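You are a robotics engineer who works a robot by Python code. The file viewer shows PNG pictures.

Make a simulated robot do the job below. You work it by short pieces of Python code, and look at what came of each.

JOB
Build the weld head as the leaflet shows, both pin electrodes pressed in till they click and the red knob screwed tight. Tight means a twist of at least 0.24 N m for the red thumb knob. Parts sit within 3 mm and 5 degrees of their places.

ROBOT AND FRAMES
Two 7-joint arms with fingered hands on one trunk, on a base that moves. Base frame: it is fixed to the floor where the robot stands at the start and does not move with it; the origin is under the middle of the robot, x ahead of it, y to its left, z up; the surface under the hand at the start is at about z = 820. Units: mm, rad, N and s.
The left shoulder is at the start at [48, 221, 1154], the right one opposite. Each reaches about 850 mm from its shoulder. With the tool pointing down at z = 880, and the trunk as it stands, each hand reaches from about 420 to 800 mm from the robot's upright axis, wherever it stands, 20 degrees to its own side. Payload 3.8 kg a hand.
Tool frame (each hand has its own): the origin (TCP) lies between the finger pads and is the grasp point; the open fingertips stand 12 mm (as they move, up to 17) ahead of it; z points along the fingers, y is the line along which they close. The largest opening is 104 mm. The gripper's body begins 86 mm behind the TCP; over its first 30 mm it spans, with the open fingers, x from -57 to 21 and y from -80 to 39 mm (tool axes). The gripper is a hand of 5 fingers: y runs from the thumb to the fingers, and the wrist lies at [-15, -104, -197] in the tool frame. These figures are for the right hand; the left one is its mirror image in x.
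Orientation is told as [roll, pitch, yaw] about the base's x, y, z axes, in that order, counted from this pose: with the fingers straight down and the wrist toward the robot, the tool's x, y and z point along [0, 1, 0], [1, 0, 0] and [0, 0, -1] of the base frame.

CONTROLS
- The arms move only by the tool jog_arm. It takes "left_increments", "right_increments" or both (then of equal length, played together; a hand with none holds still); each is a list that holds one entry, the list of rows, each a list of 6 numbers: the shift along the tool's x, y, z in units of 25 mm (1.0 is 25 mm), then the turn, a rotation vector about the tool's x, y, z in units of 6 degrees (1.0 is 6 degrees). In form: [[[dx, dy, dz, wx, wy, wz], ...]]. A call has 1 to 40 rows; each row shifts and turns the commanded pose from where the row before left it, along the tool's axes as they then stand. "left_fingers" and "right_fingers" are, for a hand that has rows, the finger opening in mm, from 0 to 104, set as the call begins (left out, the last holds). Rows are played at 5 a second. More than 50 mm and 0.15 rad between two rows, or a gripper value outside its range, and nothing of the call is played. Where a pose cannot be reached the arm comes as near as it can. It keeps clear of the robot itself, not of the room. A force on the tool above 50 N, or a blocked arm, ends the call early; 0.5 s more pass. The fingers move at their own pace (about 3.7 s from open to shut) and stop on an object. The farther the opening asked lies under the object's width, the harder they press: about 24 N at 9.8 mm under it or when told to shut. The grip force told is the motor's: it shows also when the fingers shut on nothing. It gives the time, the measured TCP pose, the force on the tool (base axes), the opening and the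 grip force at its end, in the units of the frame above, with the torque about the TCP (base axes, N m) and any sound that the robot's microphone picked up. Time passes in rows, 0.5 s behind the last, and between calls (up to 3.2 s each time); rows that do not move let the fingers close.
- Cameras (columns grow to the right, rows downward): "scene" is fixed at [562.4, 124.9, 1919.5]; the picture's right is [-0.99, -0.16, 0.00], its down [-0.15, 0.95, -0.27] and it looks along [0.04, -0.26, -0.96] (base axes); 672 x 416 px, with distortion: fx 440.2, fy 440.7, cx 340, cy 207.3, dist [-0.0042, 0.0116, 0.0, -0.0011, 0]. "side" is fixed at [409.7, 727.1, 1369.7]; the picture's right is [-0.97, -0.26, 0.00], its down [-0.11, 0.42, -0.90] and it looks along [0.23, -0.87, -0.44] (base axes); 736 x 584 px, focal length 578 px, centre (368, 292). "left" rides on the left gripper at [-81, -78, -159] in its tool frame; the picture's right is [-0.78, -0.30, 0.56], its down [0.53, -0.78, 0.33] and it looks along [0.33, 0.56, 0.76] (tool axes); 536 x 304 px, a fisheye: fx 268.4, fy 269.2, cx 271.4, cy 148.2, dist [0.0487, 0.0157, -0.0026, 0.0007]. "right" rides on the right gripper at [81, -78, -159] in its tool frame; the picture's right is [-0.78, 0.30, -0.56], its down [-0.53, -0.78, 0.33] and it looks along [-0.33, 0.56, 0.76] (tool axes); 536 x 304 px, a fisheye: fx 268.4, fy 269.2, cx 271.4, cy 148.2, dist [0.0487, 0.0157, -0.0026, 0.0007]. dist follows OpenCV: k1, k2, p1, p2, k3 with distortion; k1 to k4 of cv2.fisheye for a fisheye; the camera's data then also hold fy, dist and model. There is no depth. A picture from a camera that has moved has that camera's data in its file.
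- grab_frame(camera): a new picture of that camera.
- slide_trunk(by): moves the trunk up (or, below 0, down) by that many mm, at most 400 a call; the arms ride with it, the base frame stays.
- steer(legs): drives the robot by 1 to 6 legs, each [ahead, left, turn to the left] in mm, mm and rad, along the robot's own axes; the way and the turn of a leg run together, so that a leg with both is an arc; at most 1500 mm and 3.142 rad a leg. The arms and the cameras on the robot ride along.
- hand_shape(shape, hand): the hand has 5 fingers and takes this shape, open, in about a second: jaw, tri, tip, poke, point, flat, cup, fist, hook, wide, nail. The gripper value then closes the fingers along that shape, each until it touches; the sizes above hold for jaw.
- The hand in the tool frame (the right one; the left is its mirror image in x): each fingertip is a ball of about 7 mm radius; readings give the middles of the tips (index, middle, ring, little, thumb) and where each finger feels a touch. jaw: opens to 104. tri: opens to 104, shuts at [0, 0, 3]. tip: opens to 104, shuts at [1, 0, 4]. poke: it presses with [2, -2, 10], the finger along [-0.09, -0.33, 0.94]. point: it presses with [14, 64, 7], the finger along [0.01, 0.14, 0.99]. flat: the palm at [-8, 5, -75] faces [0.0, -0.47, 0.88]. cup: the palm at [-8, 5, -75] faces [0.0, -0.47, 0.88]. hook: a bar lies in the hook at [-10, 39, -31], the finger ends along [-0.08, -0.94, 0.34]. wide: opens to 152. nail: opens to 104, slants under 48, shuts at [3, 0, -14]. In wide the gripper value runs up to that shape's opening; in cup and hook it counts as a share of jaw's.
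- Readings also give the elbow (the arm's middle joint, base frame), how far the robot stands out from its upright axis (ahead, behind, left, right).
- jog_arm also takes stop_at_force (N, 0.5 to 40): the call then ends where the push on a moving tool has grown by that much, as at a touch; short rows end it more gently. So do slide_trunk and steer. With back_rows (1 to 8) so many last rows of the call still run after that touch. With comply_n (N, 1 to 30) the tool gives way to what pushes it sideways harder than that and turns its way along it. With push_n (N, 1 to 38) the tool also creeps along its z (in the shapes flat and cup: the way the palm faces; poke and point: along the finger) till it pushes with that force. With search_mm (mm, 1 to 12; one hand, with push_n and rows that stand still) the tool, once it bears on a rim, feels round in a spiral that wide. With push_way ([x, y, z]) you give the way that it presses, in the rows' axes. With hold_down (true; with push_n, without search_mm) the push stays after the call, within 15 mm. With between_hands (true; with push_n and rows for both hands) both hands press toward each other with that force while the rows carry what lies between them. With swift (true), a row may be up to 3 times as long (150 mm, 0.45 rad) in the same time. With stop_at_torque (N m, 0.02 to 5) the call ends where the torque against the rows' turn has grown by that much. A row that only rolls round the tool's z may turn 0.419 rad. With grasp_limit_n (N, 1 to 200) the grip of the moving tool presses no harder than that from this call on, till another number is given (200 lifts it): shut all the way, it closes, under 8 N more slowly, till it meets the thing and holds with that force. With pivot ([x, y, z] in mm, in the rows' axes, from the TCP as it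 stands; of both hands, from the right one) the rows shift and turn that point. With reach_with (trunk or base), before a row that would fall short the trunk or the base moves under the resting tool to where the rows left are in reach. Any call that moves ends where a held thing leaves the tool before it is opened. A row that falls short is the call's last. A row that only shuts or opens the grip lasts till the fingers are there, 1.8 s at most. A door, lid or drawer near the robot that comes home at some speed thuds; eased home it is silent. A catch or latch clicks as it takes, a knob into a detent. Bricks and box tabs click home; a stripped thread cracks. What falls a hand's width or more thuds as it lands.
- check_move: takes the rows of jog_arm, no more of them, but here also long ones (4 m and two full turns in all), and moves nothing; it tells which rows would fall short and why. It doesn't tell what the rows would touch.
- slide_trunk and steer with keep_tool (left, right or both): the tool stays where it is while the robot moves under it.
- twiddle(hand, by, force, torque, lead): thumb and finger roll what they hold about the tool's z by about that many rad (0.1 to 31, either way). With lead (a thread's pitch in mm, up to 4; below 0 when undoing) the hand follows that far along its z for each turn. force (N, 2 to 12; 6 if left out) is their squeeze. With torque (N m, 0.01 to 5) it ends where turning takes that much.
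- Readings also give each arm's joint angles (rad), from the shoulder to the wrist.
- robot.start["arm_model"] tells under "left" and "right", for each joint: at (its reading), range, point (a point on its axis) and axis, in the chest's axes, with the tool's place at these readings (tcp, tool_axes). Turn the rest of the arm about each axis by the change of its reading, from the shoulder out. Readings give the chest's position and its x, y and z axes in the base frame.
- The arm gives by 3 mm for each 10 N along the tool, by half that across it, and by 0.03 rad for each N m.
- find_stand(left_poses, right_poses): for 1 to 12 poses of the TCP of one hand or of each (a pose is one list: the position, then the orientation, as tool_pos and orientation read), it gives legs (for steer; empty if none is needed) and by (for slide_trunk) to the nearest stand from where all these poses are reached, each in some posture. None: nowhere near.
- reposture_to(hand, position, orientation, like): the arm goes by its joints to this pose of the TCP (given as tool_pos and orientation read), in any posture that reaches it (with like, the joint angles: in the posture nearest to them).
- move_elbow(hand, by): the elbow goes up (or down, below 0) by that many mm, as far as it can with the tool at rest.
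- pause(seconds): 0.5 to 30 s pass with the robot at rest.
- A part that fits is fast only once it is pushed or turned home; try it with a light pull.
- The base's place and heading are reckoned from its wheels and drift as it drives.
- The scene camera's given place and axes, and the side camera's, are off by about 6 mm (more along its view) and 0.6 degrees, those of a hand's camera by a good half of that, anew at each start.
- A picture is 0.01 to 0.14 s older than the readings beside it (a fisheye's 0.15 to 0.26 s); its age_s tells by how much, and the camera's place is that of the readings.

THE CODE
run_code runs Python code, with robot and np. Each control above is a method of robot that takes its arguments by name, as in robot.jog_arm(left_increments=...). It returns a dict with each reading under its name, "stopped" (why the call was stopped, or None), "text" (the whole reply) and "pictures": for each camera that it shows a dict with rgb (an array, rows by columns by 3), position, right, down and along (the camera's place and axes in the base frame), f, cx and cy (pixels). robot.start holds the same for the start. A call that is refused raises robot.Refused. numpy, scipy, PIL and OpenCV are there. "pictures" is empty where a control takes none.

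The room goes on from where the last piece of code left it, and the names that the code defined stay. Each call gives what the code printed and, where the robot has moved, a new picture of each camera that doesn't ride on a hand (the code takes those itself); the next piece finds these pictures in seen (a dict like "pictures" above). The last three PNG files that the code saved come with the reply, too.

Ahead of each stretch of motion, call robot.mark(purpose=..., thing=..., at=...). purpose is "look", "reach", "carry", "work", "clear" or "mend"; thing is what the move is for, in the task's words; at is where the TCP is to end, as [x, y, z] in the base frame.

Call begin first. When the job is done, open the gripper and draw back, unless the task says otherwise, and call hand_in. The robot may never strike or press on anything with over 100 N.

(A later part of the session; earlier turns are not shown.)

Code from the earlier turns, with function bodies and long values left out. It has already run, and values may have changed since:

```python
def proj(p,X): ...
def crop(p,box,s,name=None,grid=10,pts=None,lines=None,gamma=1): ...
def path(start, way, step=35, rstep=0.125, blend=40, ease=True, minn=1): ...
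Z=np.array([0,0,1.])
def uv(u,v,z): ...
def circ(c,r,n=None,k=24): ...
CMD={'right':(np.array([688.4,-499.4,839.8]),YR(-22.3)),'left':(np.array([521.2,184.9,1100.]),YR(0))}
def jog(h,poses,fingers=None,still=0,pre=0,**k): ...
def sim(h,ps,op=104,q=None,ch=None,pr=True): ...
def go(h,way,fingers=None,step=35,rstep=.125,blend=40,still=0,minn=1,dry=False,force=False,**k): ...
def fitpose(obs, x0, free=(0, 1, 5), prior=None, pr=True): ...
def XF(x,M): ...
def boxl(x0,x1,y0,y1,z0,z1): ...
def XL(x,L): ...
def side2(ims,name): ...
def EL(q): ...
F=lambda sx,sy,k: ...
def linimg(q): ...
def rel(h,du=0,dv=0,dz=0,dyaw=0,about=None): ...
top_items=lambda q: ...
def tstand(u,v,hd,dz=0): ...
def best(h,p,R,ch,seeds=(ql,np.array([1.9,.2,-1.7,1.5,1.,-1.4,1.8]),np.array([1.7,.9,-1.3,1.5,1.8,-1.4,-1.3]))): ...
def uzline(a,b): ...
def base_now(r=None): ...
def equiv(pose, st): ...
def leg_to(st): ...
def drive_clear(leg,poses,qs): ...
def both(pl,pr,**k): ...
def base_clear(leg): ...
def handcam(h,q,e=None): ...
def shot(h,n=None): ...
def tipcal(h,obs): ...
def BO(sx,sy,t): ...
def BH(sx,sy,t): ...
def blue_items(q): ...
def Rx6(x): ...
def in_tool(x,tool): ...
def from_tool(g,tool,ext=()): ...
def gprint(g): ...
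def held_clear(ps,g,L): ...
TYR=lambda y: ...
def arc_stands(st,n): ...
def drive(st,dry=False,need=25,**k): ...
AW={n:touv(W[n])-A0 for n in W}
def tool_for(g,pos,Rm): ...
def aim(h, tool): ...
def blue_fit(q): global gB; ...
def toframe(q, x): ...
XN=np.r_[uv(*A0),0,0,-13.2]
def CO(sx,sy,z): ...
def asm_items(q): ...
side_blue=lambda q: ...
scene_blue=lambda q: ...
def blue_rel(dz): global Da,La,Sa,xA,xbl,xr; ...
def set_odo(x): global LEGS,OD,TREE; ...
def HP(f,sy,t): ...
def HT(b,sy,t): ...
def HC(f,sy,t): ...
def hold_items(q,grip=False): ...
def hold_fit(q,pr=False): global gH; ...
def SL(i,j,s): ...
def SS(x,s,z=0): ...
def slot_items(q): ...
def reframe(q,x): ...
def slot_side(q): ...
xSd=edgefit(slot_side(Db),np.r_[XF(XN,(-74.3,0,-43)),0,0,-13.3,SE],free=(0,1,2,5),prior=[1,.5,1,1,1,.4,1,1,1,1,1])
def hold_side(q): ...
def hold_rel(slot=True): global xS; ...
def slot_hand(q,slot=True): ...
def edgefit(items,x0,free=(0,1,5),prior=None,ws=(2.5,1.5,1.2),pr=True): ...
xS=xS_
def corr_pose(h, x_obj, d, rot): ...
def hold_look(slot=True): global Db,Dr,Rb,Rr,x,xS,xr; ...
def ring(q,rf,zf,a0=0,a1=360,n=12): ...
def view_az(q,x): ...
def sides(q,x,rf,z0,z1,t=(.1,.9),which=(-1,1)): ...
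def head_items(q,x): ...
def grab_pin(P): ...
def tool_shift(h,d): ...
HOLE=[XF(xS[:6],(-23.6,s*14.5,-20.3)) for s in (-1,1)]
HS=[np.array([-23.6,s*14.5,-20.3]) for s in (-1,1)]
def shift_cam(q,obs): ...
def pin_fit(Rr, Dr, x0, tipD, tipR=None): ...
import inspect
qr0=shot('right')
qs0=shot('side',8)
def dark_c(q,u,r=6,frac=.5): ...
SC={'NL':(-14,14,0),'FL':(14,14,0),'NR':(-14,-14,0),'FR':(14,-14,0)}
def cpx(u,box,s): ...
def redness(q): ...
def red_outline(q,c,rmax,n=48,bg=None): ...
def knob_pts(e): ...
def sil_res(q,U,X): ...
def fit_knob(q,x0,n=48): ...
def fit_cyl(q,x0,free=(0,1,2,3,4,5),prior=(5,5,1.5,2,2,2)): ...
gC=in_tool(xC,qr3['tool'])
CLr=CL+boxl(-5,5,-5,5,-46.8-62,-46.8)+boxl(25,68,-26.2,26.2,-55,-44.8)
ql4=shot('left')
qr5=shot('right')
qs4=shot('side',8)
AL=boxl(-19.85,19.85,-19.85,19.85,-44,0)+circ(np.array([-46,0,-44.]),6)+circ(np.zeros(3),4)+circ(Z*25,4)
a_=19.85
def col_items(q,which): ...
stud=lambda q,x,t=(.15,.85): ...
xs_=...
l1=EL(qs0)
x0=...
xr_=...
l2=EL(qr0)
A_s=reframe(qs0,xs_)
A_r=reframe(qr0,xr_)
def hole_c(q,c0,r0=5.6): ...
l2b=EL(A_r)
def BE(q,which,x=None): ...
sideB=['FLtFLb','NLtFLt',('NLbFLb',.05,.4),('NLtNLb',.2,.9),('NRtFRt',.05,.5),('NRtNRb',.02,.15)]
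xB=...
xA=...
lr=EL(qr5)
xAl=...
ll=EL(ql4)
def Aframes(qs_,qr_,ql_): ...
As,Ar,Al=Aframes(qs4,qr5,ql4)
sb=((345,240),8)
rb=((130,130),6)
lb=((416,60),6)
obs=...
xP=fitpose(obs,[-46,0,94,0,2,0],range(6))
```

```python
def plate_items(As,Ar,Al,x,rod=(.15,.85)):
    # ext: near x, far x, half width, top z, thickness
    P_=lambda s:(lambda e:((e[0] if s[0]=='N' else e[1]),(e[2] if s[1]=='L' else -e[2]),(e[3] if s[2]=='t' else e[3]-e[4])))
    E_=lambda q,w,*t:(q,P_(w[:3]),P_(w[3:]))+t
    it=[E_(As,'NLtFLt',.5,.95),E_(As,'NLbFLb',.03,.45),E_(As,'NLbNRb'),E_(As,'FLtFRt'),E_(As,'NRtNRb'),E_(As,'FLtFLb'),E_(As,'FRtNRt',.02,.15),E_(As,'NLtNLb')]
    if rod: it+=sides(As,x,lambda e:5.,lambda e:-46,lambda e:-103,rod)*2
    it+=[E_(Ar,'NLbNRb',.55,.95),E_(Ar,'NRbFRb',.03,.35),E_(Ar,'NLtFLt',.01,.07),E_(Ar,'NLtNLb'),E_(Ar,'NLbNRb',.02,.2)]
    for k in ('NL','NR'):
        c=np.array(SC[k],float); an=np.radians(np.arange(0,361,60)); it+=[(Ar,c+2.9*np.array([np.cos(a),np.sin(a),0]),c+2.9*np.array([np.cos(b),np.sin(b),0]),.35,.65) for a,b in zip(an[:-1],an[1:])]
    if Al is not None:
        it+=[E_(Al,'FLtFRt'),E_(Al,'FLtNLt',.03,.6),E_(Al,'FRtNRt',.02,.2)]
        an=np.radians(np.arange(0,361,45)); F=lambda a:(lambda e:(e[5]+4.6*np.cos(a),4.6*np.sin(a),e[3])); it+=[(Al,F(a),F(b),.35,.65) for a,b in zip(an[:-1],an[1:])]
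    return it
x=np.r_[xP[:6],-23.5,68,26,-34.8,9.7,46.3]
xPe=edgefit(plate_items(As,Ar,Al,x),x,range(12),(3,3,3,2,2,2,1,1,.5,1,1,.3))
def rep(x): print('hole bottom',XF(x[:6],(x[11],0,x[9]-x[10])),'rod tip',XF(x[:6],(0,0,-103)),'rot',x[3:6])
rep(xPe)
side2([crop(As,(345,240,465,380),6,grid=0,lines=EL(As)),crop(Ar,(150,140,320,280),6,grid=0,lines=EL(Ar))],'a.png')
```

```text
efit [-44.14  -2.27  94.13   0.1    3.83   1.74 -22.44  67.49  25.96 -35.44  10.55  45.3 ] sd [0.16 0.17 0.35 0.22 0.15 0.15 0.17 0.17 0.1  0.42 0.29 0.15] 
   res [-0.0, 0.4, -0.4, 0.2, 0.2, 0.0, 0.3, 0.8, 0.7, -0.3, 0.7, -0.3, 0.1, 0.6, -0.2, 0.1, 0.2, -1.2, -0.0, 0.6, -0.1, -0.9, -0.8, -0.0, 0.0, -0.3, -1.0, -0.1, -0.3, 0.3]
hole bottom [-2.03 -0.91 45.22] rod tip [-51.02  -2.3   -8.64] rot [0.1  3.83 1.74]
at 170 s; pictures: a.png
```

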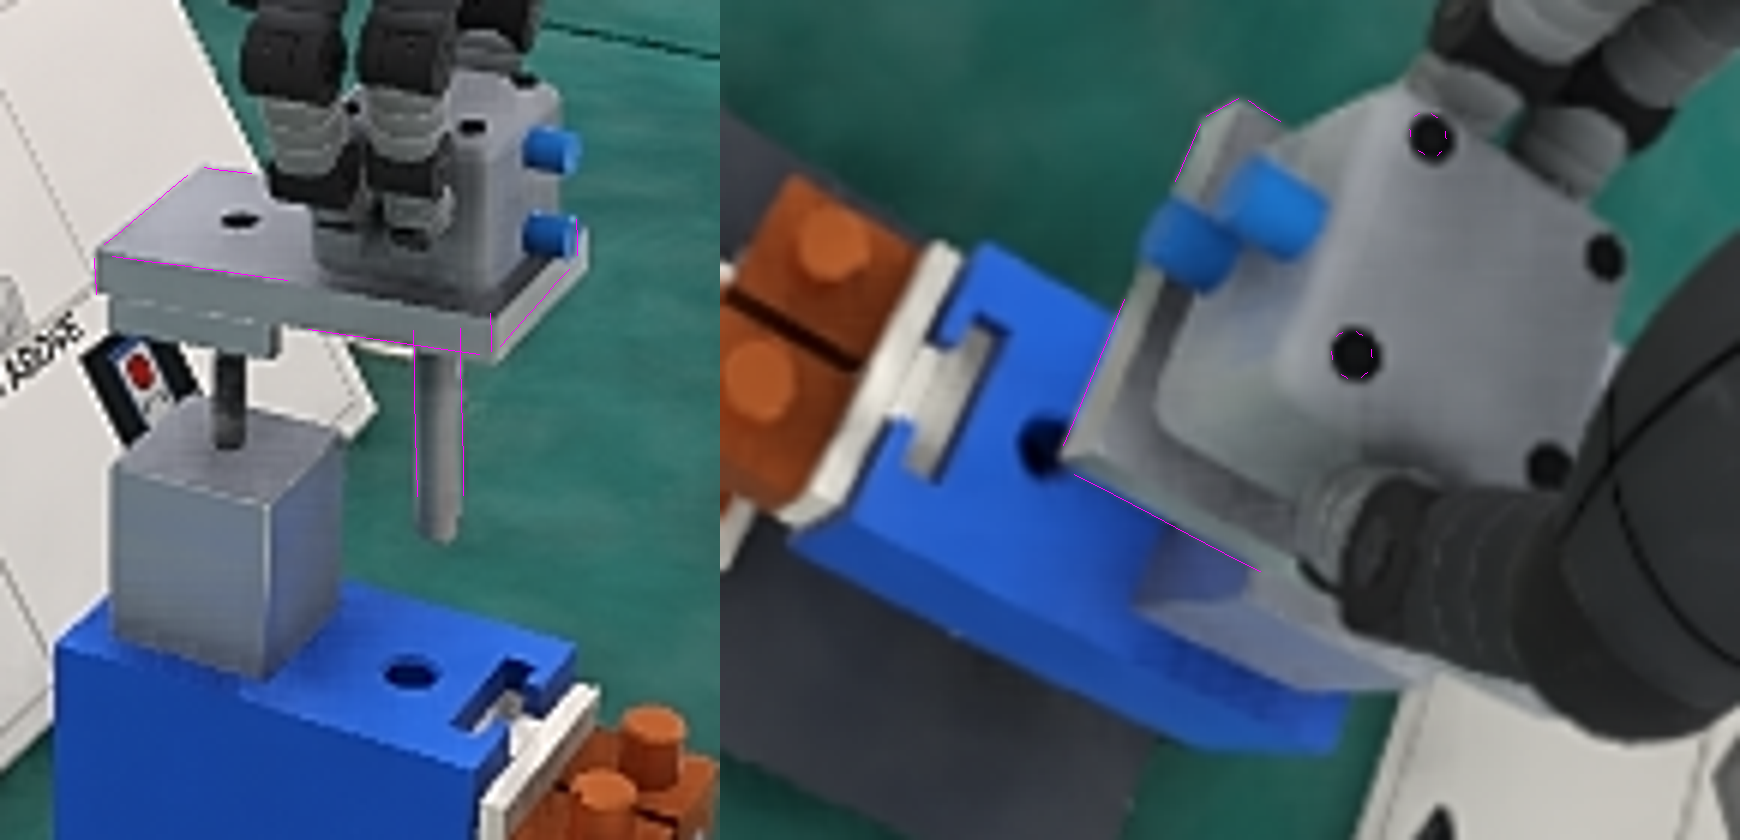

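```python
xo=np.r_[XF(xA,xPe[:3]),0,0,0]
T=corr_pose('right',xo,(-1.6,2.0,-19),(0,-3.9,-1.3))
robot.mark(purpose='carry',thing='cylinder plate',at=[float(x) for x in T[0]-Z*29])
r=go('right',[T],step=7,rstep=.03,still=2)
ql5=shot('left'); qr6=shot('right'); qs5=shot('side',8)
def regs(qs_,qr_,ql_,short=1.):
    global xA,xAl
    xA=edgefit(BE(qr_,[('NLtFLt',.03,.28*short),('NRtFRt',.05,.6*short),('NRbFRb',.05,.95),'NRtNRb',('NLtNRt',.02,.3),('NLtNRt',.7,.98),'FRtFRb'],xB)+col_items(qr_,[('bNRFR',.1,.8)]),np.r_[xA[:2],1006.5,xA[3:]],(0,1,2,5),(3,3,.3,1,1,.7))
    xAl=edgefit(BE(ql_,['NLtFLt','NLbFLb','FLtFLb',('FLtFRt',.03,.4),'NLtNLb'],xB)+col_items(ql_,[('vFL',.3,.9),'bFLNL',('vNL',.3,.9)])+[(ql_,AW['pl_FL'],AW['pl_FR'],.03,.3)],np.r_[xAl[:2],1006.5,xAl[3:]],(0,1,2,5),(3,3,.3,1,1,.7))
    return Aframes(qs_,qr_,ql_)
As,Ar,Al=regs(qs5,qr6,ql5,.7)
x=np.r_[-46,0,75,0,0,0,-23,67.6,26,-35.2,10.3,46]
xPe=edgefit(plate_items(As,Ar,Al,x,(.35,.92)),x,range(12),(3,3,3,2,2,2,.5,.5,.3,.5,.5,.2),ws=(3,2.5,1.5,1.2)); rep(xPe)
side2([crop(As,(345,250,465,380),7,grid=0,lines=EL(As)),crop(Ar,(150,150,300,280),7,grid=0,lines=EL(Ar)+circ(np.array([-46.6,.3,-45.5]),5.4))],'a.png')
crop(Al,(416,70,536,220),6,'c.png',grid=0,gamma=.8,lines=EL(Al))
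```

```text
t 171.8 stopped: None
  right [ 526.3   72.8 1070.1] [-3.72 -0.11 75.75] F [-0.8, -0.5, -2.9] T [-0.02, 0.01, 0.01] w 32.6 gf 23.9 q [ 2.39  0.22 -1.91  1.75  2.07 -0.69  0.13]
   left_mean force : [0.14, 0.21, -0.93]
   left_touch : [[0.1, 16.2, 4.0], None, None, None, [0.4, -15.8, 3.0]]
   right_mean force : [-0.13, 0.12, -3.3]
   right_touch : [[7.7, 20.4, 3.7], [-9.2, 19.8, 4.1], None, None, [0.1, -20.8, 3.0]]
   right joints allow a turn about the tool's z of : [1.047, -1.92]
   meas-cmd [ 1.58 -2.54  1.44] [0.12 0.15 0.15]
efit [ 564.31   60.39 1006.65    0.      0.    -13.9 ] sd [0.14 0.12 0.28 0.13] 
   res [0.1, 0.0, -0.0, -0.0, -0.2, 0.1, 0.4, 0.2]
efit [ 568.1    61.75 1006.44    0.      0.    -13.38] sd [0.11 0.15 0.28 0.21] 
   res [-0.1, 0.1, 0.0, 0.1, -0.2, 0.4, -0.9, 0.1, 0.3]
efit [-46.74   0.67  74.04  -0.32  -1.19  -1.9  -24.22  68.63  25.79 -33.86  10.05  46.5 ] sd [0.16 0.16 0.31 0.25 0.13 0.16 0.17 0.16 0.09 0.35 0.25 0.13] 
   res [-0.1, 0.0, 0.1, -0.3, 0.1, 0.1, -0.1, -0.4, 0.5, -0.1, 0.5, -0.1, -0.2, 0.2, 0.3, 0.3, -0.7, -0.3, 0.1, -0.8, -0.3, 0.1, -0.1, -0.0, -0.2, -0.3, 0.1, -0.0, -0.0, -0.0]
hole bottom [ 0.62 -1.14 31.11] rod tip [-44.62   0.02 -28.94] rot [-0.32 -1.19 -1.9 ]
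at 172 s; pictures: scene, side, a.png, c.png
```

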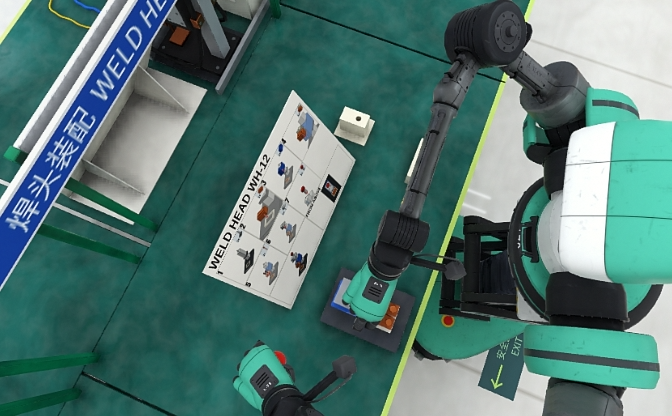

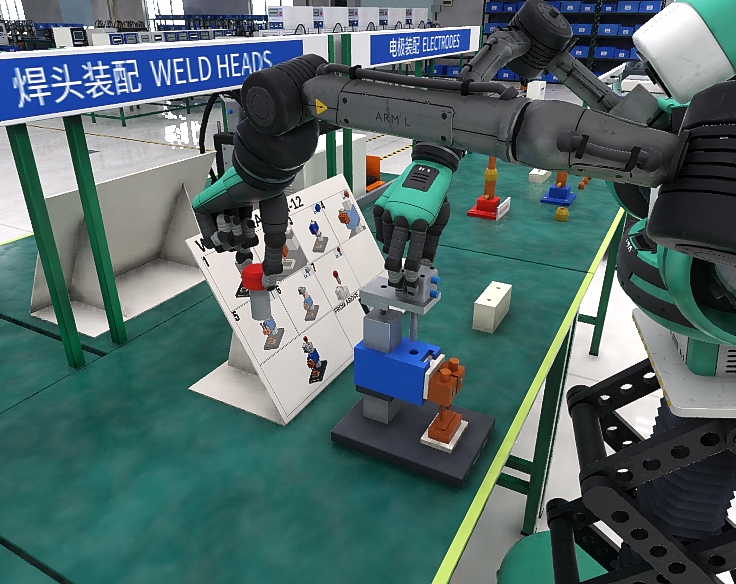

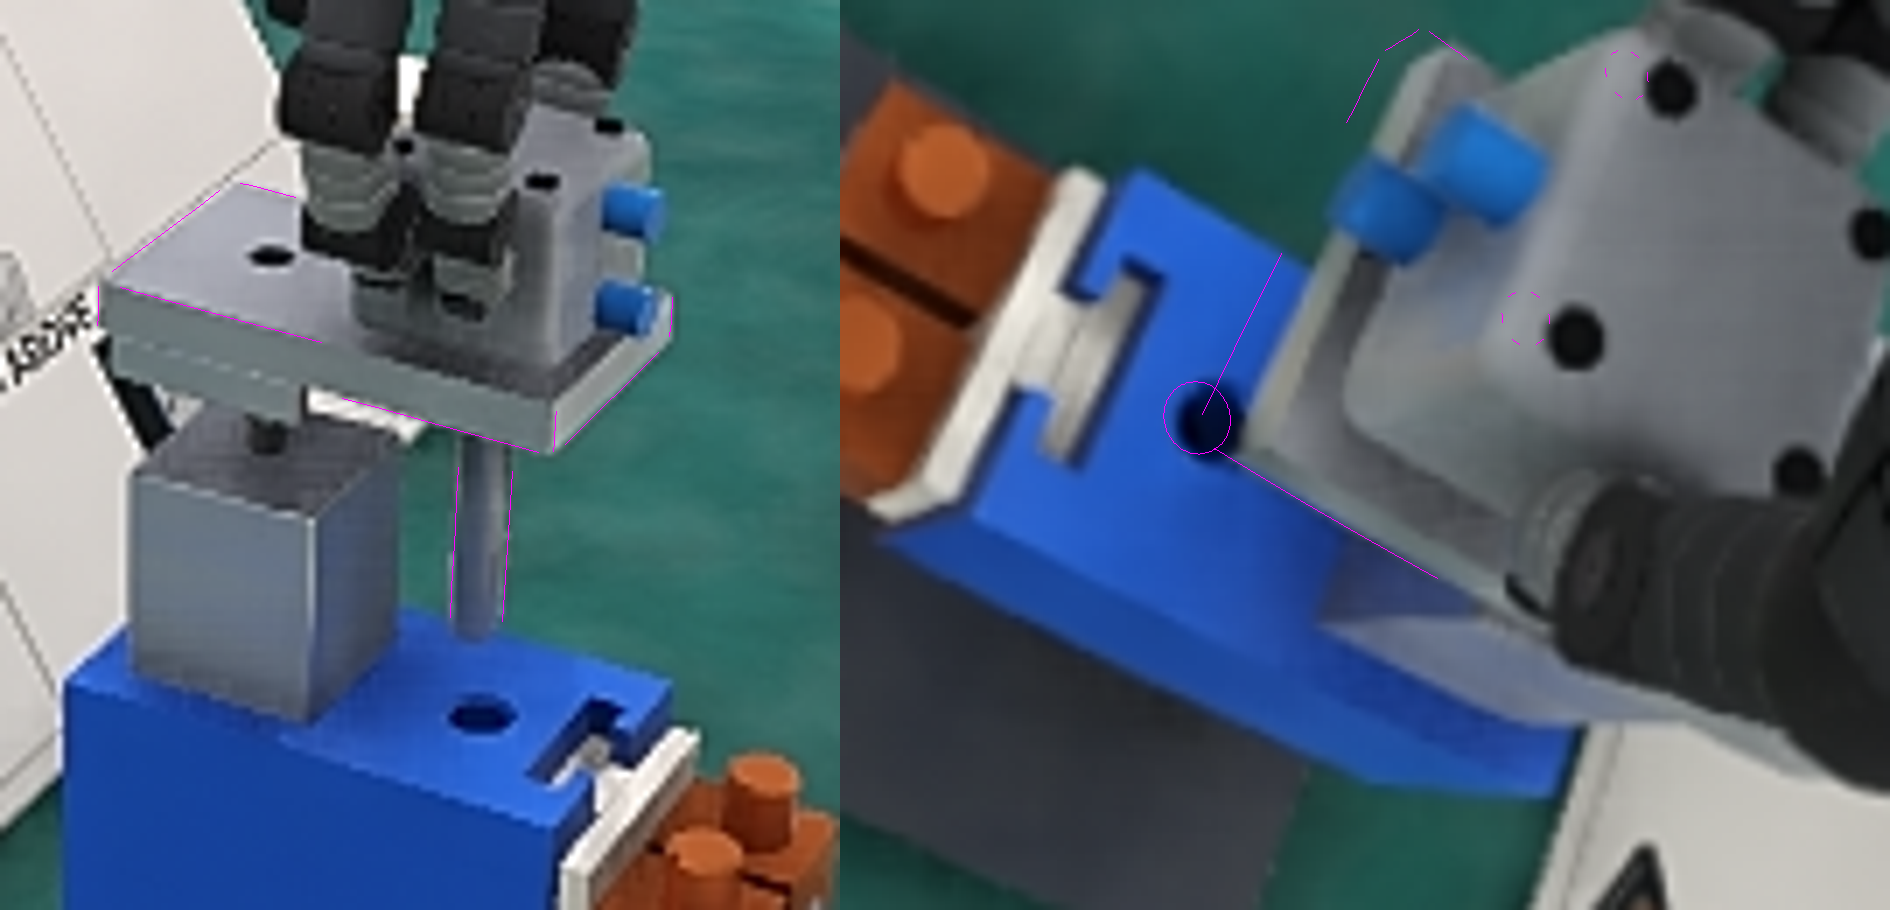

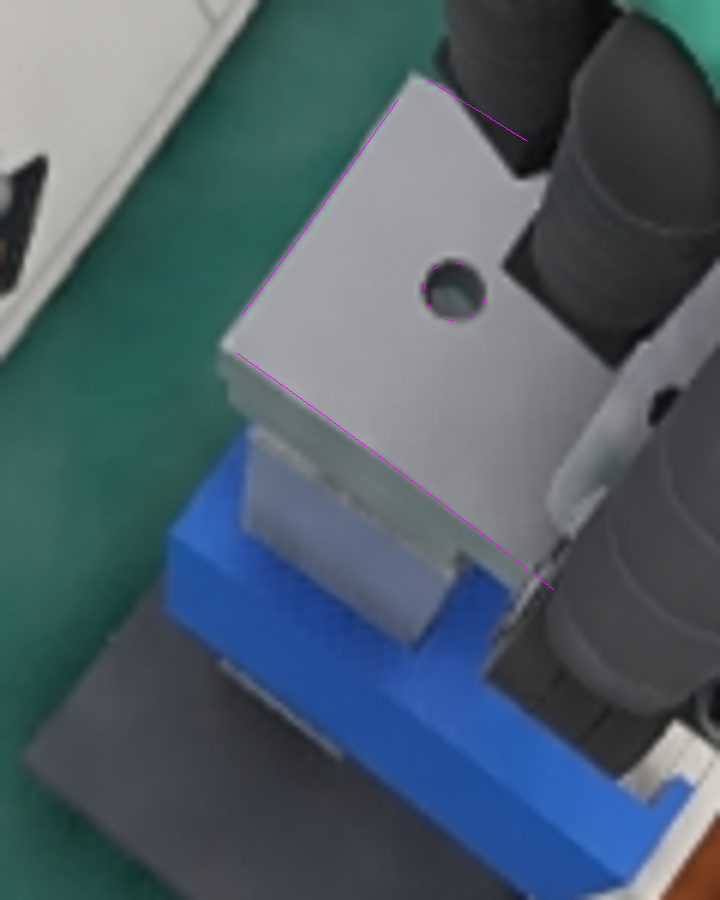

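```python
def ringpts(q,c,r,n=12,a0=0,a1=360):
    an=np.radians(np.linspace(a0,a1,n+1)); k=r/np.cos((an[1]-an[0])/2); c=np.array(c,float)
    return [(q,c+k*np.array([np.cos(a),np.sin(a),0]),c+k*np.array([np.cos(b),np.sin(b),0]),.35,.65) for a,b in zip(an[:-1],an[1:])]
BH=np.array([-46.4,.3,-45.6])
xA=edgefit(BE(qr6,[('NLtFLt',.03,.2),('NRtFRt',.05,.5),('NRbFRb',.05,.95),'FRtFRb'],xB)+col_items(qr6,[('bNRFR',.1,.8),('vFR',.4,.9)])+ringpts(qr6,BH,5.4,8,60,300),np.r_[565.8,60.3,1006.5,0,0,-13.7],(0,1,2,5),(3,3,.3,1,1,.7))
As,Ar,Al=Aframes(qs5,qr6,ql5)
x=np.r_[-45,0,76,0,-.5,0,-24,68.3,26,-35,10.1,46.2]
it=plate_items(As,Ar,Al,x,(.35,.92)); it=[i for i in it if not(i[0] is Al and i[3:]==(.02,.2))]
pri=(3,3,3,2,2,2,.5,.5,.3,.2,.5,.2)
x1=edgefit([i for i in it if i[0] is not Ar],x,range(12),pri); rep(x1)
rb=((150,150),7); sb=((345,250),7)
o_r=[(Ar,SC[k],dark_c(Ar,cpx(np.array(u)-[840,0],*rb),7)) for k,u in {'NL':(1671,89),'NR':(1576,338)}.items()]+[(Ar,SC['FL'],cpx((1873-840,231),*rb)),(Ar,SC['FR'],cpx((1801-840,473),*rb))]
o_s=[(As,SC['NL'],cpx((543,181),*sb)),(As,SC['NR'],cpx((608,125),*sb)),(As,(46.2,0,-35.2),cpx((271,256),*sb)),(Al,(46.2,0,-35),cpx((454,290),(416,70),6))]
for o in o_r+o_s: print((proj(o[0],XF(x1[:6],o[1]))[0]-o[2]).round(2),end=' ')
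print(); x2=fitpose(o_r+o_s,x1[:6],(0,1,2,5)); rep(np.r_[x2,x1[6:]])
x3=edgefit(it,np.r_[x2,x1[6:]],range(12),pri); rep(x3)
side2([crop(As,(345,250,465,380),7,grid=0,lines=EL(As)),crop(Ar,(150,150,300,280),7,grid=0,lines=EL(Ar)+circ(BH,5.4))],'a.png')
crop(Al,(416,70,536,220),6,'c.png',grid=0,gamma=.8,lines=EL(Al))
```

```text
efit [ 566.48   60.08 1006.6     0.      0.    -13.76] sd [0.17 0.09 0.29 0.13] 
   res [0.0, 0.0, -0.1, 0.2, -0.1, -0.1, -0.6, -1.0, -0.3, 0.1, 0.0, -0.1, 0.0, -0.2]
efit [-46.11   0.61  75.69  -0.21  -0.61  -1.99 -24.29  68.4   26.04 -35.    10.53  46.3 ] sd [0.29 0.41 0.36 0.36 0.25 0.3  0.25 0.2  0.18 0.2  0.31 0.17] 
   res [-0.1, -0.0, -0.1, -0.3, 0.1, 0.2, 0.1, -0.2, 0.4, -0.2, 0.4, -0.2, 0.1, -0.0, -0.2, -0.3, -0.1, -0.3, -0.1, -0.0, -0.2, -0.2]
hole bottom [ 0.64 -1.19 30.66] rod tip [-45.02   0.19 -27.3 ] rot [-0.21 -0.61 -1.99]
[-1.82 -0.68] [-2.23 -1.41] [-1.95  0.41] [-2.6   0.11] [-0.39  0.28] [-0.26  0.27] [-0.12  0.26] [0.2  0.19] 
fit [-45.58   0.38  77.09  -0.21  -0.61  -0.72] sd [0.18 0.17 0.26 0.3 ] res [-0.6 -0.4 -0.2 -0.4 -0.4  0.1 -0.3  0.3 -0.3 -1.  -0.7 -1.  -0.8 -0.6 -0.6 -0.1]
hole bottom [ 1.21 -0.38 32.06] rod tip [-44.48  -0.02 -25.91] rot [-0.21 -0.61 -0.72]
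efit [-45.26   0.5   76.84  -0.44  -0.05  -1.18 -23.48  67.96  25.83 -35.09  10.7   45.89] sd [0.12 0.12 0.2  0.19 0.1  0.15 0.14 0.15 0.08 0.18 0.29 0.12] 
   res [0.2, 0.7, -1.1, 0.7, 0.2, 0.2, -0.2, 0.3, 0.3, -0.3, 0.3, -0.3, 0.2, 0.1, -0.1, -0.0, 0.3, -0.8, -0.2, -0.1, -0.7, -1.0, -0.7, -0.5, -0.3, -0.1, -1.0, -1.2, -0.9, -0.0]
hole bottom [ 0.66 -0.8  31.1 ] rod tip [-45.18  -0.29 -26.16] rot [-0.44 -0.05 -1.18]
at 172 s; pictures: a.png, c.png
```

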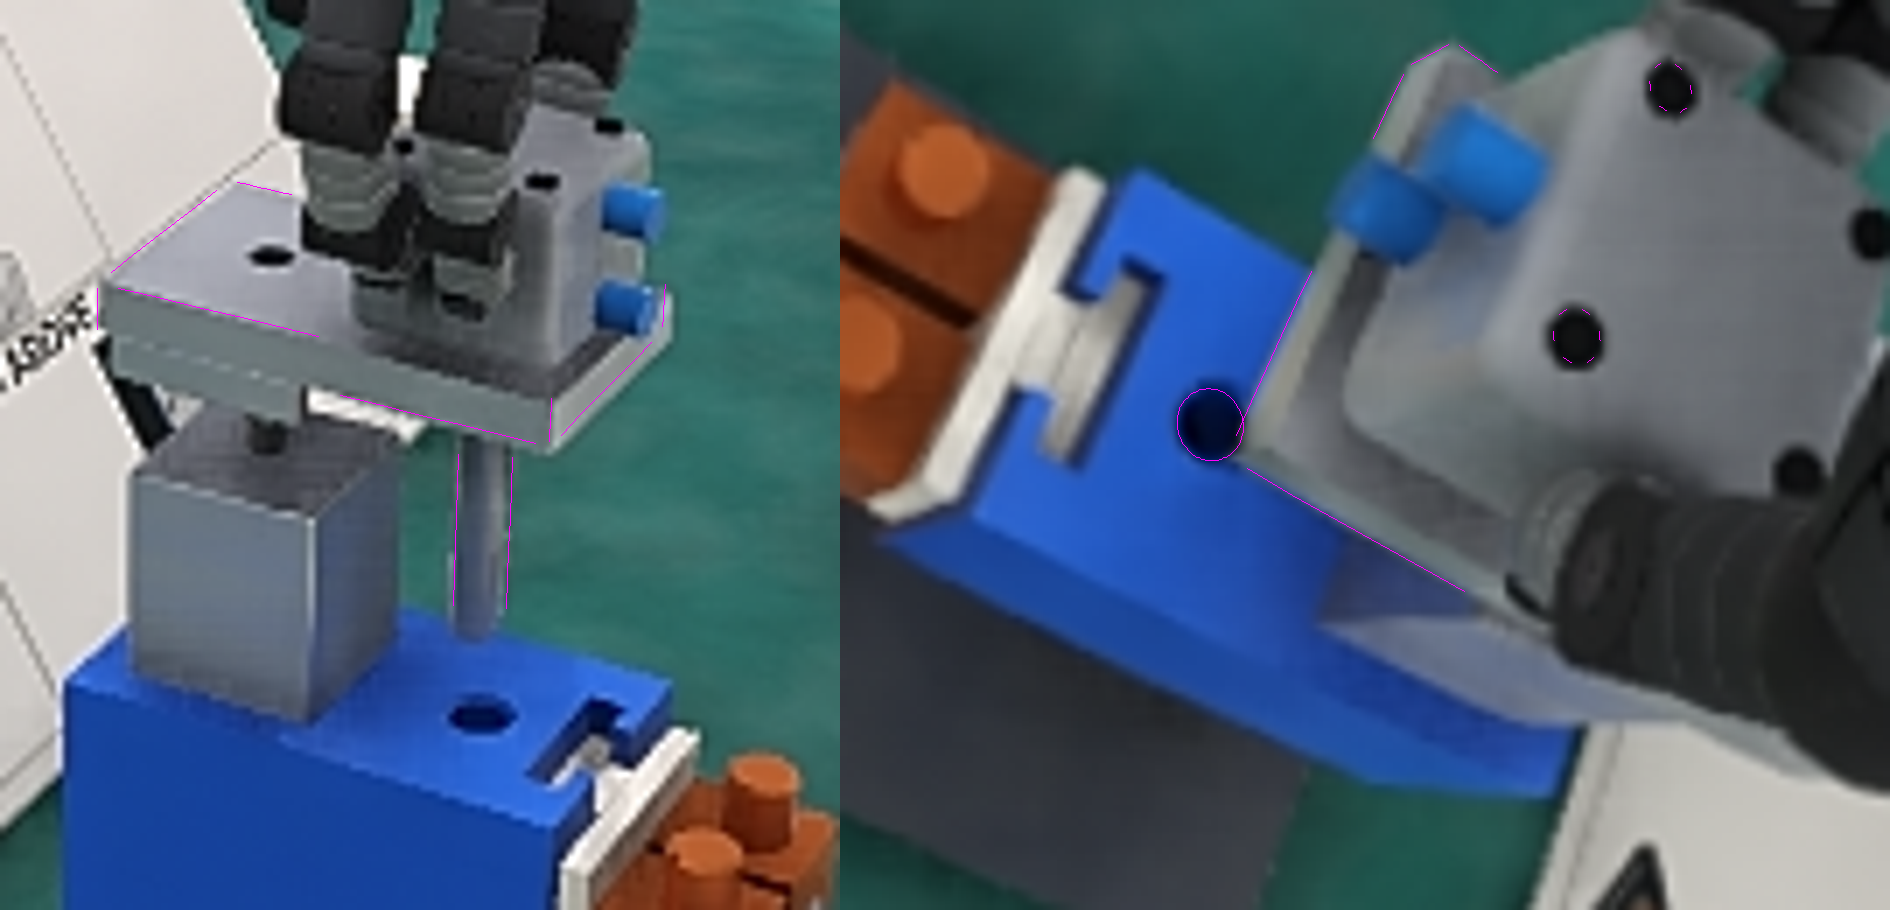

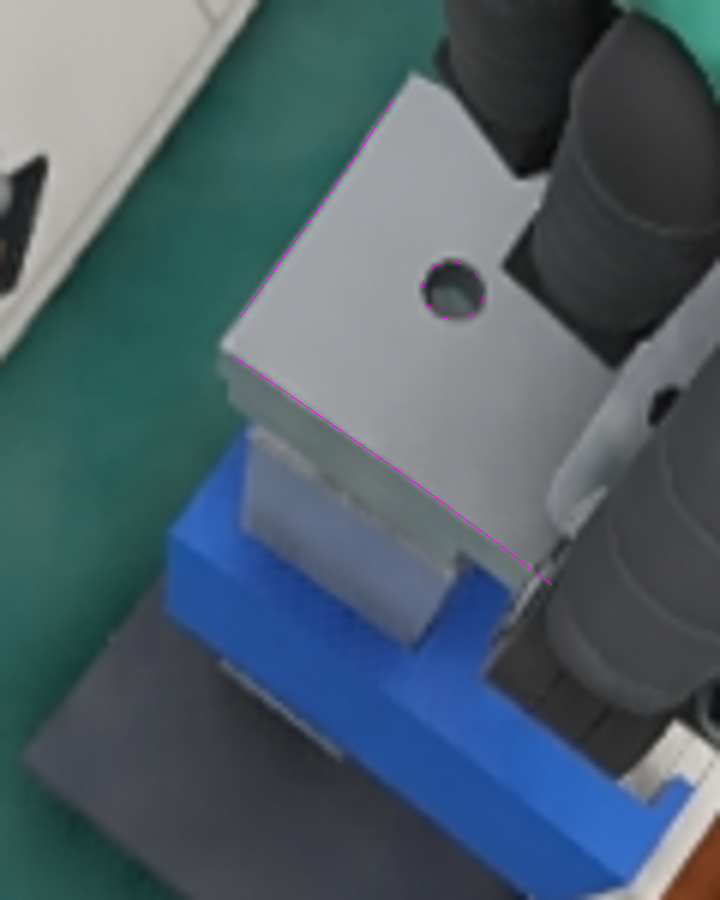

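```python
xo=np.r_[XF(xA,x3[:3]),0,0,0]
ps=[corr_pose('right',xo,(-.8*min(1,d/2.5),0,-d),np.array((0,.3,1.))*min(1,d/2.5)) for d in (1,2.5,4,5.5,7,8.5,10.5,13,15,17,19,21,23,25,27,29,31,32.5,34)]
robot.mark(purpose='carry',thing='cylinder plate',at=[float(x) for x in ps[-3][0]])
r=jog('right',ps,stop_at_force=6)
ql6=shot('left'); qr7=shot('right'); qs6=shot('side',8)
side2([crop(qs6,(345,260,465,390),7,grid=0),crop(ql6,(416,80,536,210),7,grid=0,gamma=.8)],'a.png')
```

```text
t 176.3 stopped: stopped in row 19 (right hand): the force on the tool changed by as much as was asked; the commanded pose now lies on the row's line, as far along as the tool got
  right [ 525.2   74.  1039.8] [-3.72  0.06 76.32] F [0.6, 0.2, -1.2] T [0.0, 0.06, 0.01] w 32.2 gf 23.9 q [ 2.35  0.21 -1.95  1.78  2.   -0.63  0.16]
   left_touch : [[-0.7, 15.9, 3.9], None, None, None, [0.2, -15.8, 3.0]]
   right_touch : [[9.9, 20.7, 3.9], [-9.6, 21.2, 4.3], None, None, [0.2, -21.2, 2.6]]
   right joints allow a turn about the tool's z of : [0.873, -1.92]
   stopped in row 19 (right hand) : the force on the tool changed by as much as was asked; the commanded pose now lies on the row's line, as far along as the tool got
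   meas-cmd [0. 0. 0.] [0. 0. 0.]
at 176 s; pictures: scene, side, a.png
```

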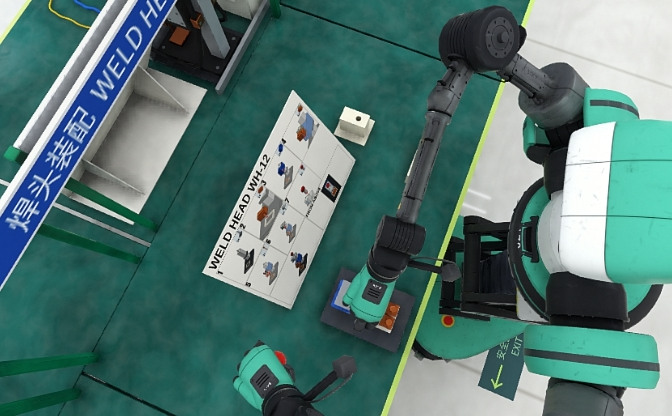

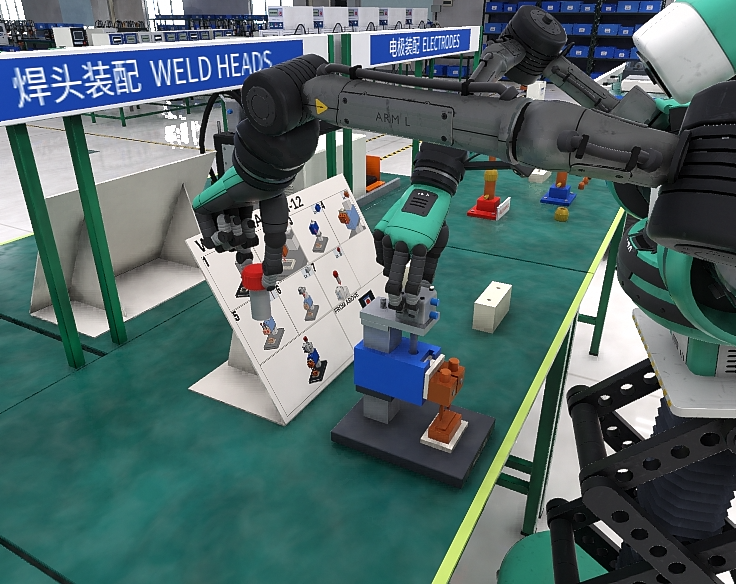

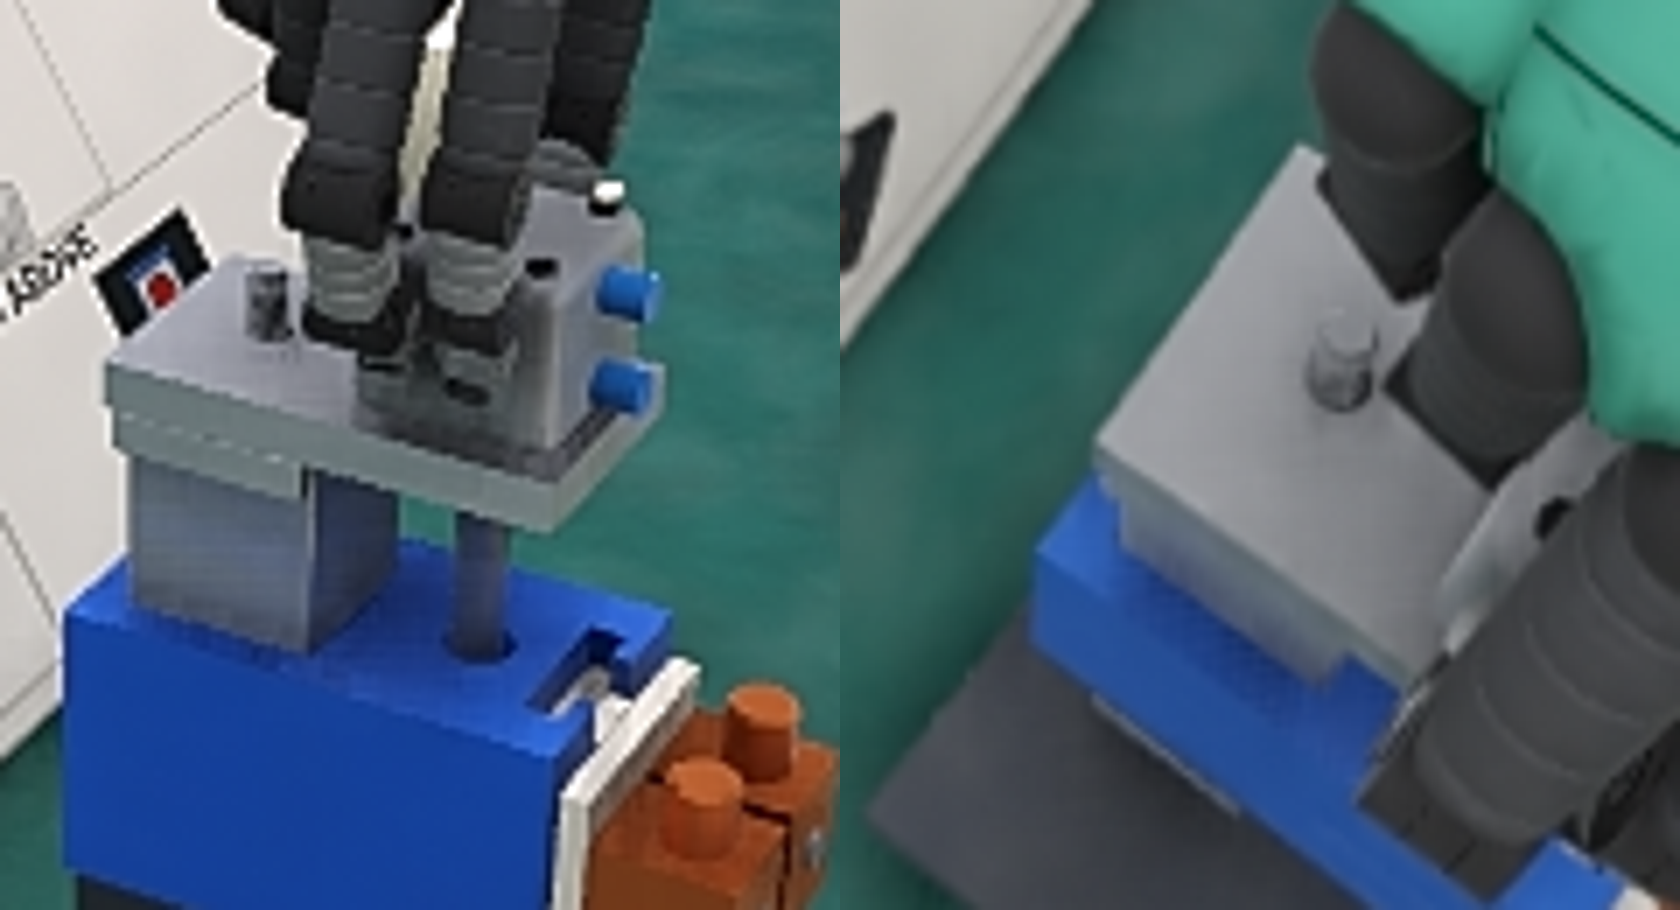

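```python
As,Ar,Al=Aframes(qs6,qr7,ql6)
x=np.r_[-46,0,45.5,0,0,0,x1[6:]]
it=[i for i in plate_items(As,Ar,Al,x,(.35,.7)) if i[0] is not Ar and not(i[0] is Al and i[3:]==(.02,.2))]
x4=edgefit(it,x,range(6),pri); rep(x4)
if x4[2]<46.8:
    R=CMD['right'][1]
    pr=[CMD['right']]*2+path(CMD['right'],[rel('right',dz=50,du=-4),(uv(490,-70,1085),TYR(75))],35,.1,25)
    RK=TYR(45); gK=np.array([0.,-.3,-8.8])
    PK=(xAl[:3]+Z*84-RK@np.r_[gK[:2],0],RK)
    pl=[CMD['left']]*6+path(CMD['left'],[(PK[0]+uv(6,14,14),RK),PK],26,.13,14)
    print(len(pr),len(pl)); sim('right',pr[4:],60); sim('left',pl,35)
    n=max(len(pl),len(pr)); print([int(np.linalg.norm(a[0]-b[0])) for a,b in zip(pl+[pl[-1]]*(n-len(pl)),pr+[pr[-1]]*(n-len(pr)))])
    robot.mark(purpose='clear',thing='cylinder plate',at=[float(x) for x in pr[-1][0]])
    r=jog('right',pr[:6],fingers=58)
    qs7=shot('side',8); ql7=shot('left')
    side2([crop(qs7,(345,240,465,370),7,grid=0),crop(ql7,(416,80,536,210),7,grid=0,gamma=.8)],'a.png')
    As,Ar,Al=Aframes(qs7,qr7,ql7)
    it=[i for i in plate_items(As,Ar,Al,x,(.35,.7)) if i[0] is not Ar and not(i[0] is Al and i[3:]==(.02,.2))]
    x5=edgefit(it,x,range(6),pri); rep(x5)
```

```text
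efit [-47.64   0.58  45.67   0.28  -1.03  -0.19 -24.29  68.4   26.04 -35.    10.53  46.3 ] sd [0.18 0.32 0.23 0.3  0.21 0.28] 
   res [0.0, 0.1, 0.3, 0.1, -0.1, 0.4, -0.2, -0.1, 0.1, -0.1, 0.1, -0.1, 0.0, 0.2, -0.4, -0.1, -0.2, -0.4, -0.3, -0.8, 0.1]
hole bottom [-0.52  0.64  0.99] rod tip [-45.78   1.07 -57.31] rot [ 0.28 -1.03 -0.19]
13 18
sim 9 rows {'leaflet': 231, 'column': 53, 'cyl': 250, 'pins': 176, 'knob': 248, 'sign': 461, 'blue': 115, 'holder': 127, 'table': 248} err 0.0 q [ 2.69  1.2  -2.08  2.43  2.01 -0.97  0.15]
sim 18 rows {'leaflet': 163, 'column': 50, 'cyl': 426, 'pins': 374, 'knob': 214, 'sign': 325, 'blue': 116, 'holder': 140, 'table': 253} err 0.0 q [-0.29  2.57  0.82  2.13  1.71 -1.28  1.76]
[211, 211, 207, 205, 220, 249, 271, 288, 301, 316, 330, 339, 335, 319, 302, 285, 271, 264]
t 179.1 stopped: None
  right [ 507.2   19.  1087.8] [-2.92 -0.4  73.4 ] F [-0.2, 1.4, -0.2] T [-0.03, 0.02, -0.01] w 58.0 gf 0.1 q [ 2.46  0.41 -1.9   1.95  2.05 -0.72  0.18]
   left_touch : [[-0.2, 16.5, 4.1], None, None, None, [0.6, -16.1, 3.3]]
   right joints allow a turn about the tool's z of : [1.571, -2.618]
   meas-cmd [-1.21 -1.31 -0.97] [ 0.35 -0.1   0.19]
efit [-46.44  -0.86  44.6   -0.45  -0.83  -1.   -24.29  68.4   26.04 -35.    10.53  46.3 ] sd [0.18 0.3  0.22 0.31 0.19 0.25] 
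   res [0.0, 0.1, 0.0, 0.2, 0.1, 0.3, -0.2, 0.0, 0.0, -0.0, 0.0, -0.0, 0.3, -0.1, 0.2, -0.3, -0.8, 0.6, 0.0, -0.3, 0.1]
hole bottom [ 0.51 -2.04 -0.25] rod tip [-44.96  -1.7  -58.39] rot [-0.45 -0.83 -1.  ]
at 179 s; pictures: scene, side, a.png
```

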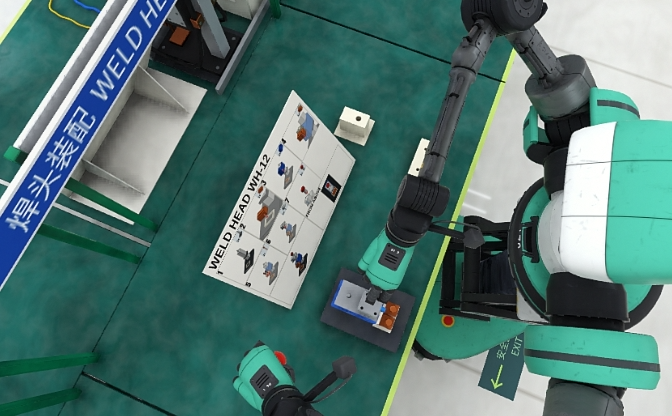

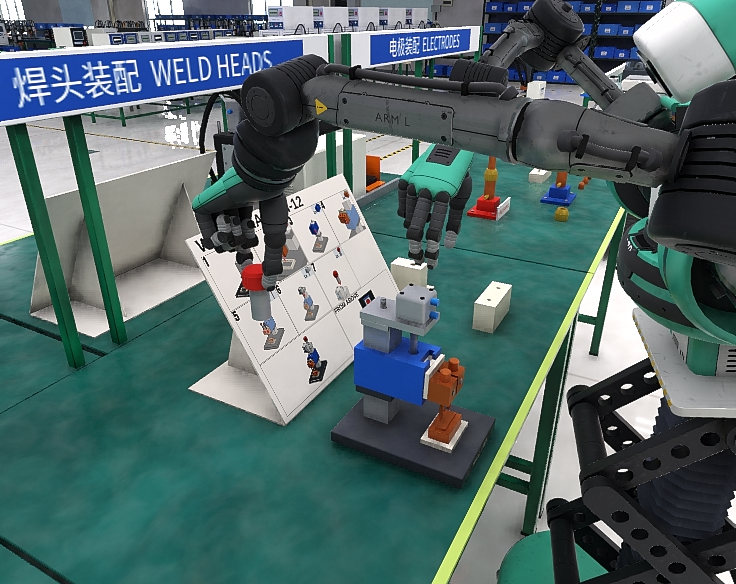

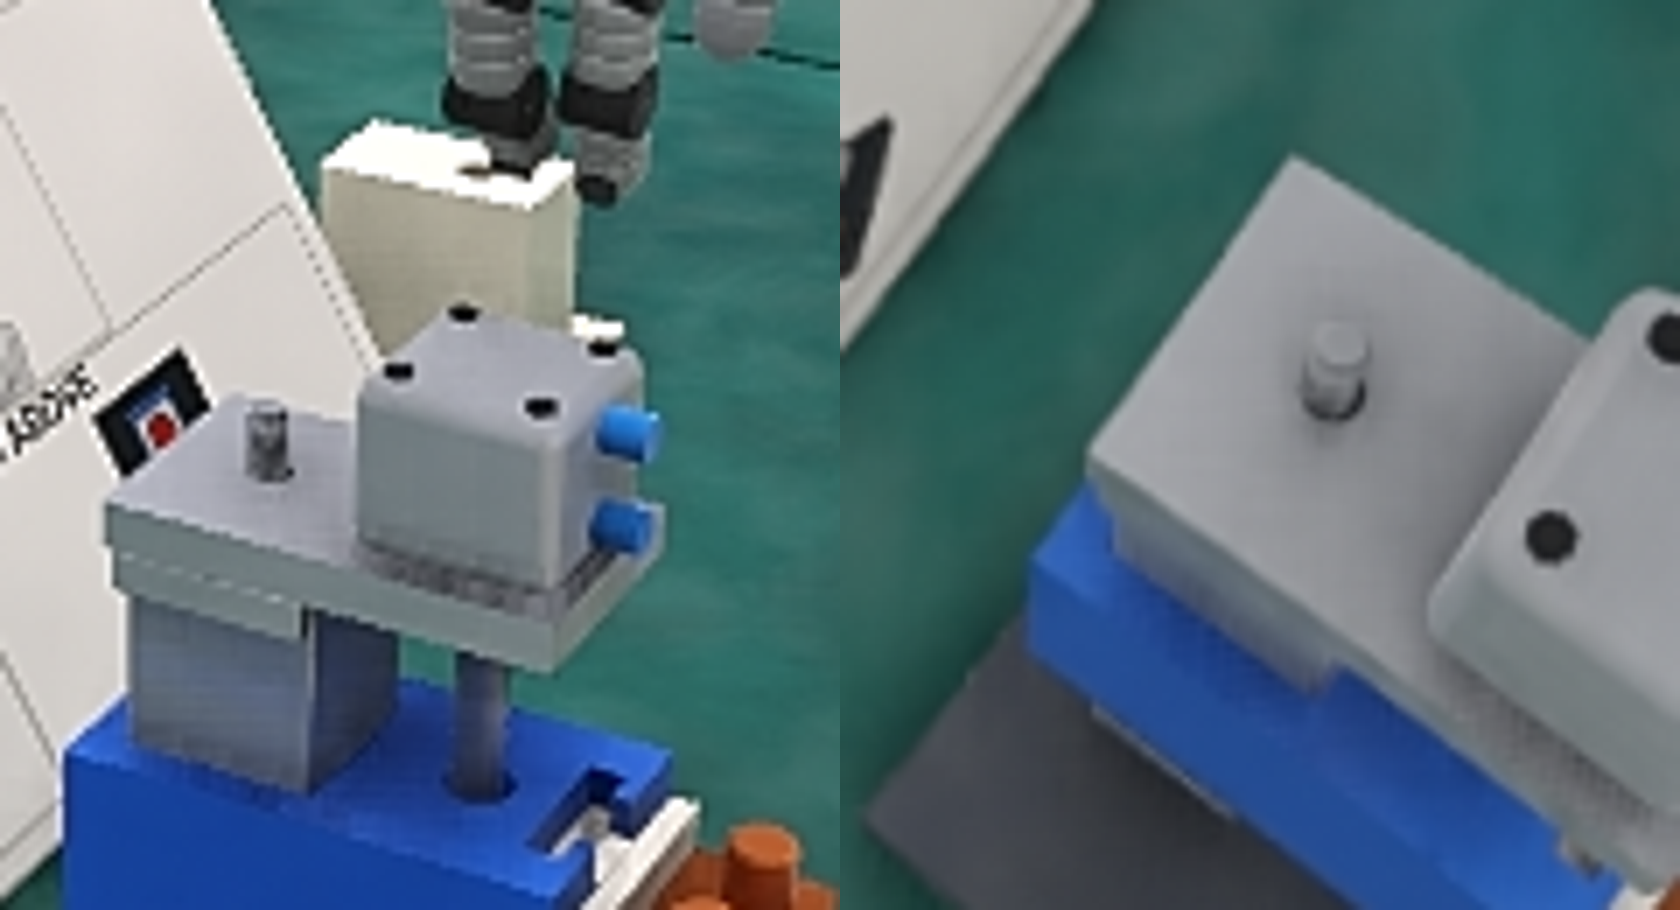

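```python
pr2=path(CMD['right'],[(uv(520,-110,1085),TYR(70))],32,.1,25)
pl2=pl[5:]
robot.mark(purpose='carry',thing='red thumb knob',at=[float(x) for x in PK[0]-Z*10])
r=both(pl2+[pl2[-1]]*2,pr2)
ql8=shot('left',16); qr8=shot('right'); qs8=shot('side',8)
print(r['left_fingertips'])
crop(qs8,(335,210,455,350),7,'a.png',grid=0)
crop(ql8,(220,130,400,280),6,'b.png',grid=0,gamma=.8)
u=proj(qr8,[xA[:3]+Z*40])[0].astype(int); crop(qr8,(u[0]-60,max(0,u[1]-50),u[0]+60,u[1]+50),8,'c.png',grid=0)
```

```text
t 182.3 stopped: None
  left [ 568.4   60.4 1089.3] [ 0.4   0.17 31.86] F [-0.1, -0.6, -1.7] T [0.02, -0.01, -0.01] w 26.8 gf 14.4 q [-0.42  2.48  0.96  2.13  1.63 -1.4   1.77]
  right [ 481.4 -226.  1082.2] [ 0.4  -0.29 57.3 ] F [0.3, 0.7, -1.0] T [0.01, -0.02, 0.01] w 58.0 gf 0.0 q [ 2.57  1.37 -1.99  2.4   1.96 -1.1   0.1 ]
   left_mean force : [0.13, -0.3, -0.82]
   left_touch : [[0.3, 15.6, 3.2], None, None, None, [0.1, -16.1, 2.9]]
   right_mean force : [-0.23, 0.21, -0.04]
   left joints allow a turn about the tool's z of : [3.142, -0.524]
   right joints allow a turn about the tool's z of : [0.349, -3.316]
[[0.4, 19.5, 3.7], [9.3, -2.4, -59.0], [26.2, -5.5, -66.1], [36.8, -4.8, -70.9], [0.3, -21.4, 3.2]]
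at 182 s; pictures: scene, side, a.png, b.png, c.png
```

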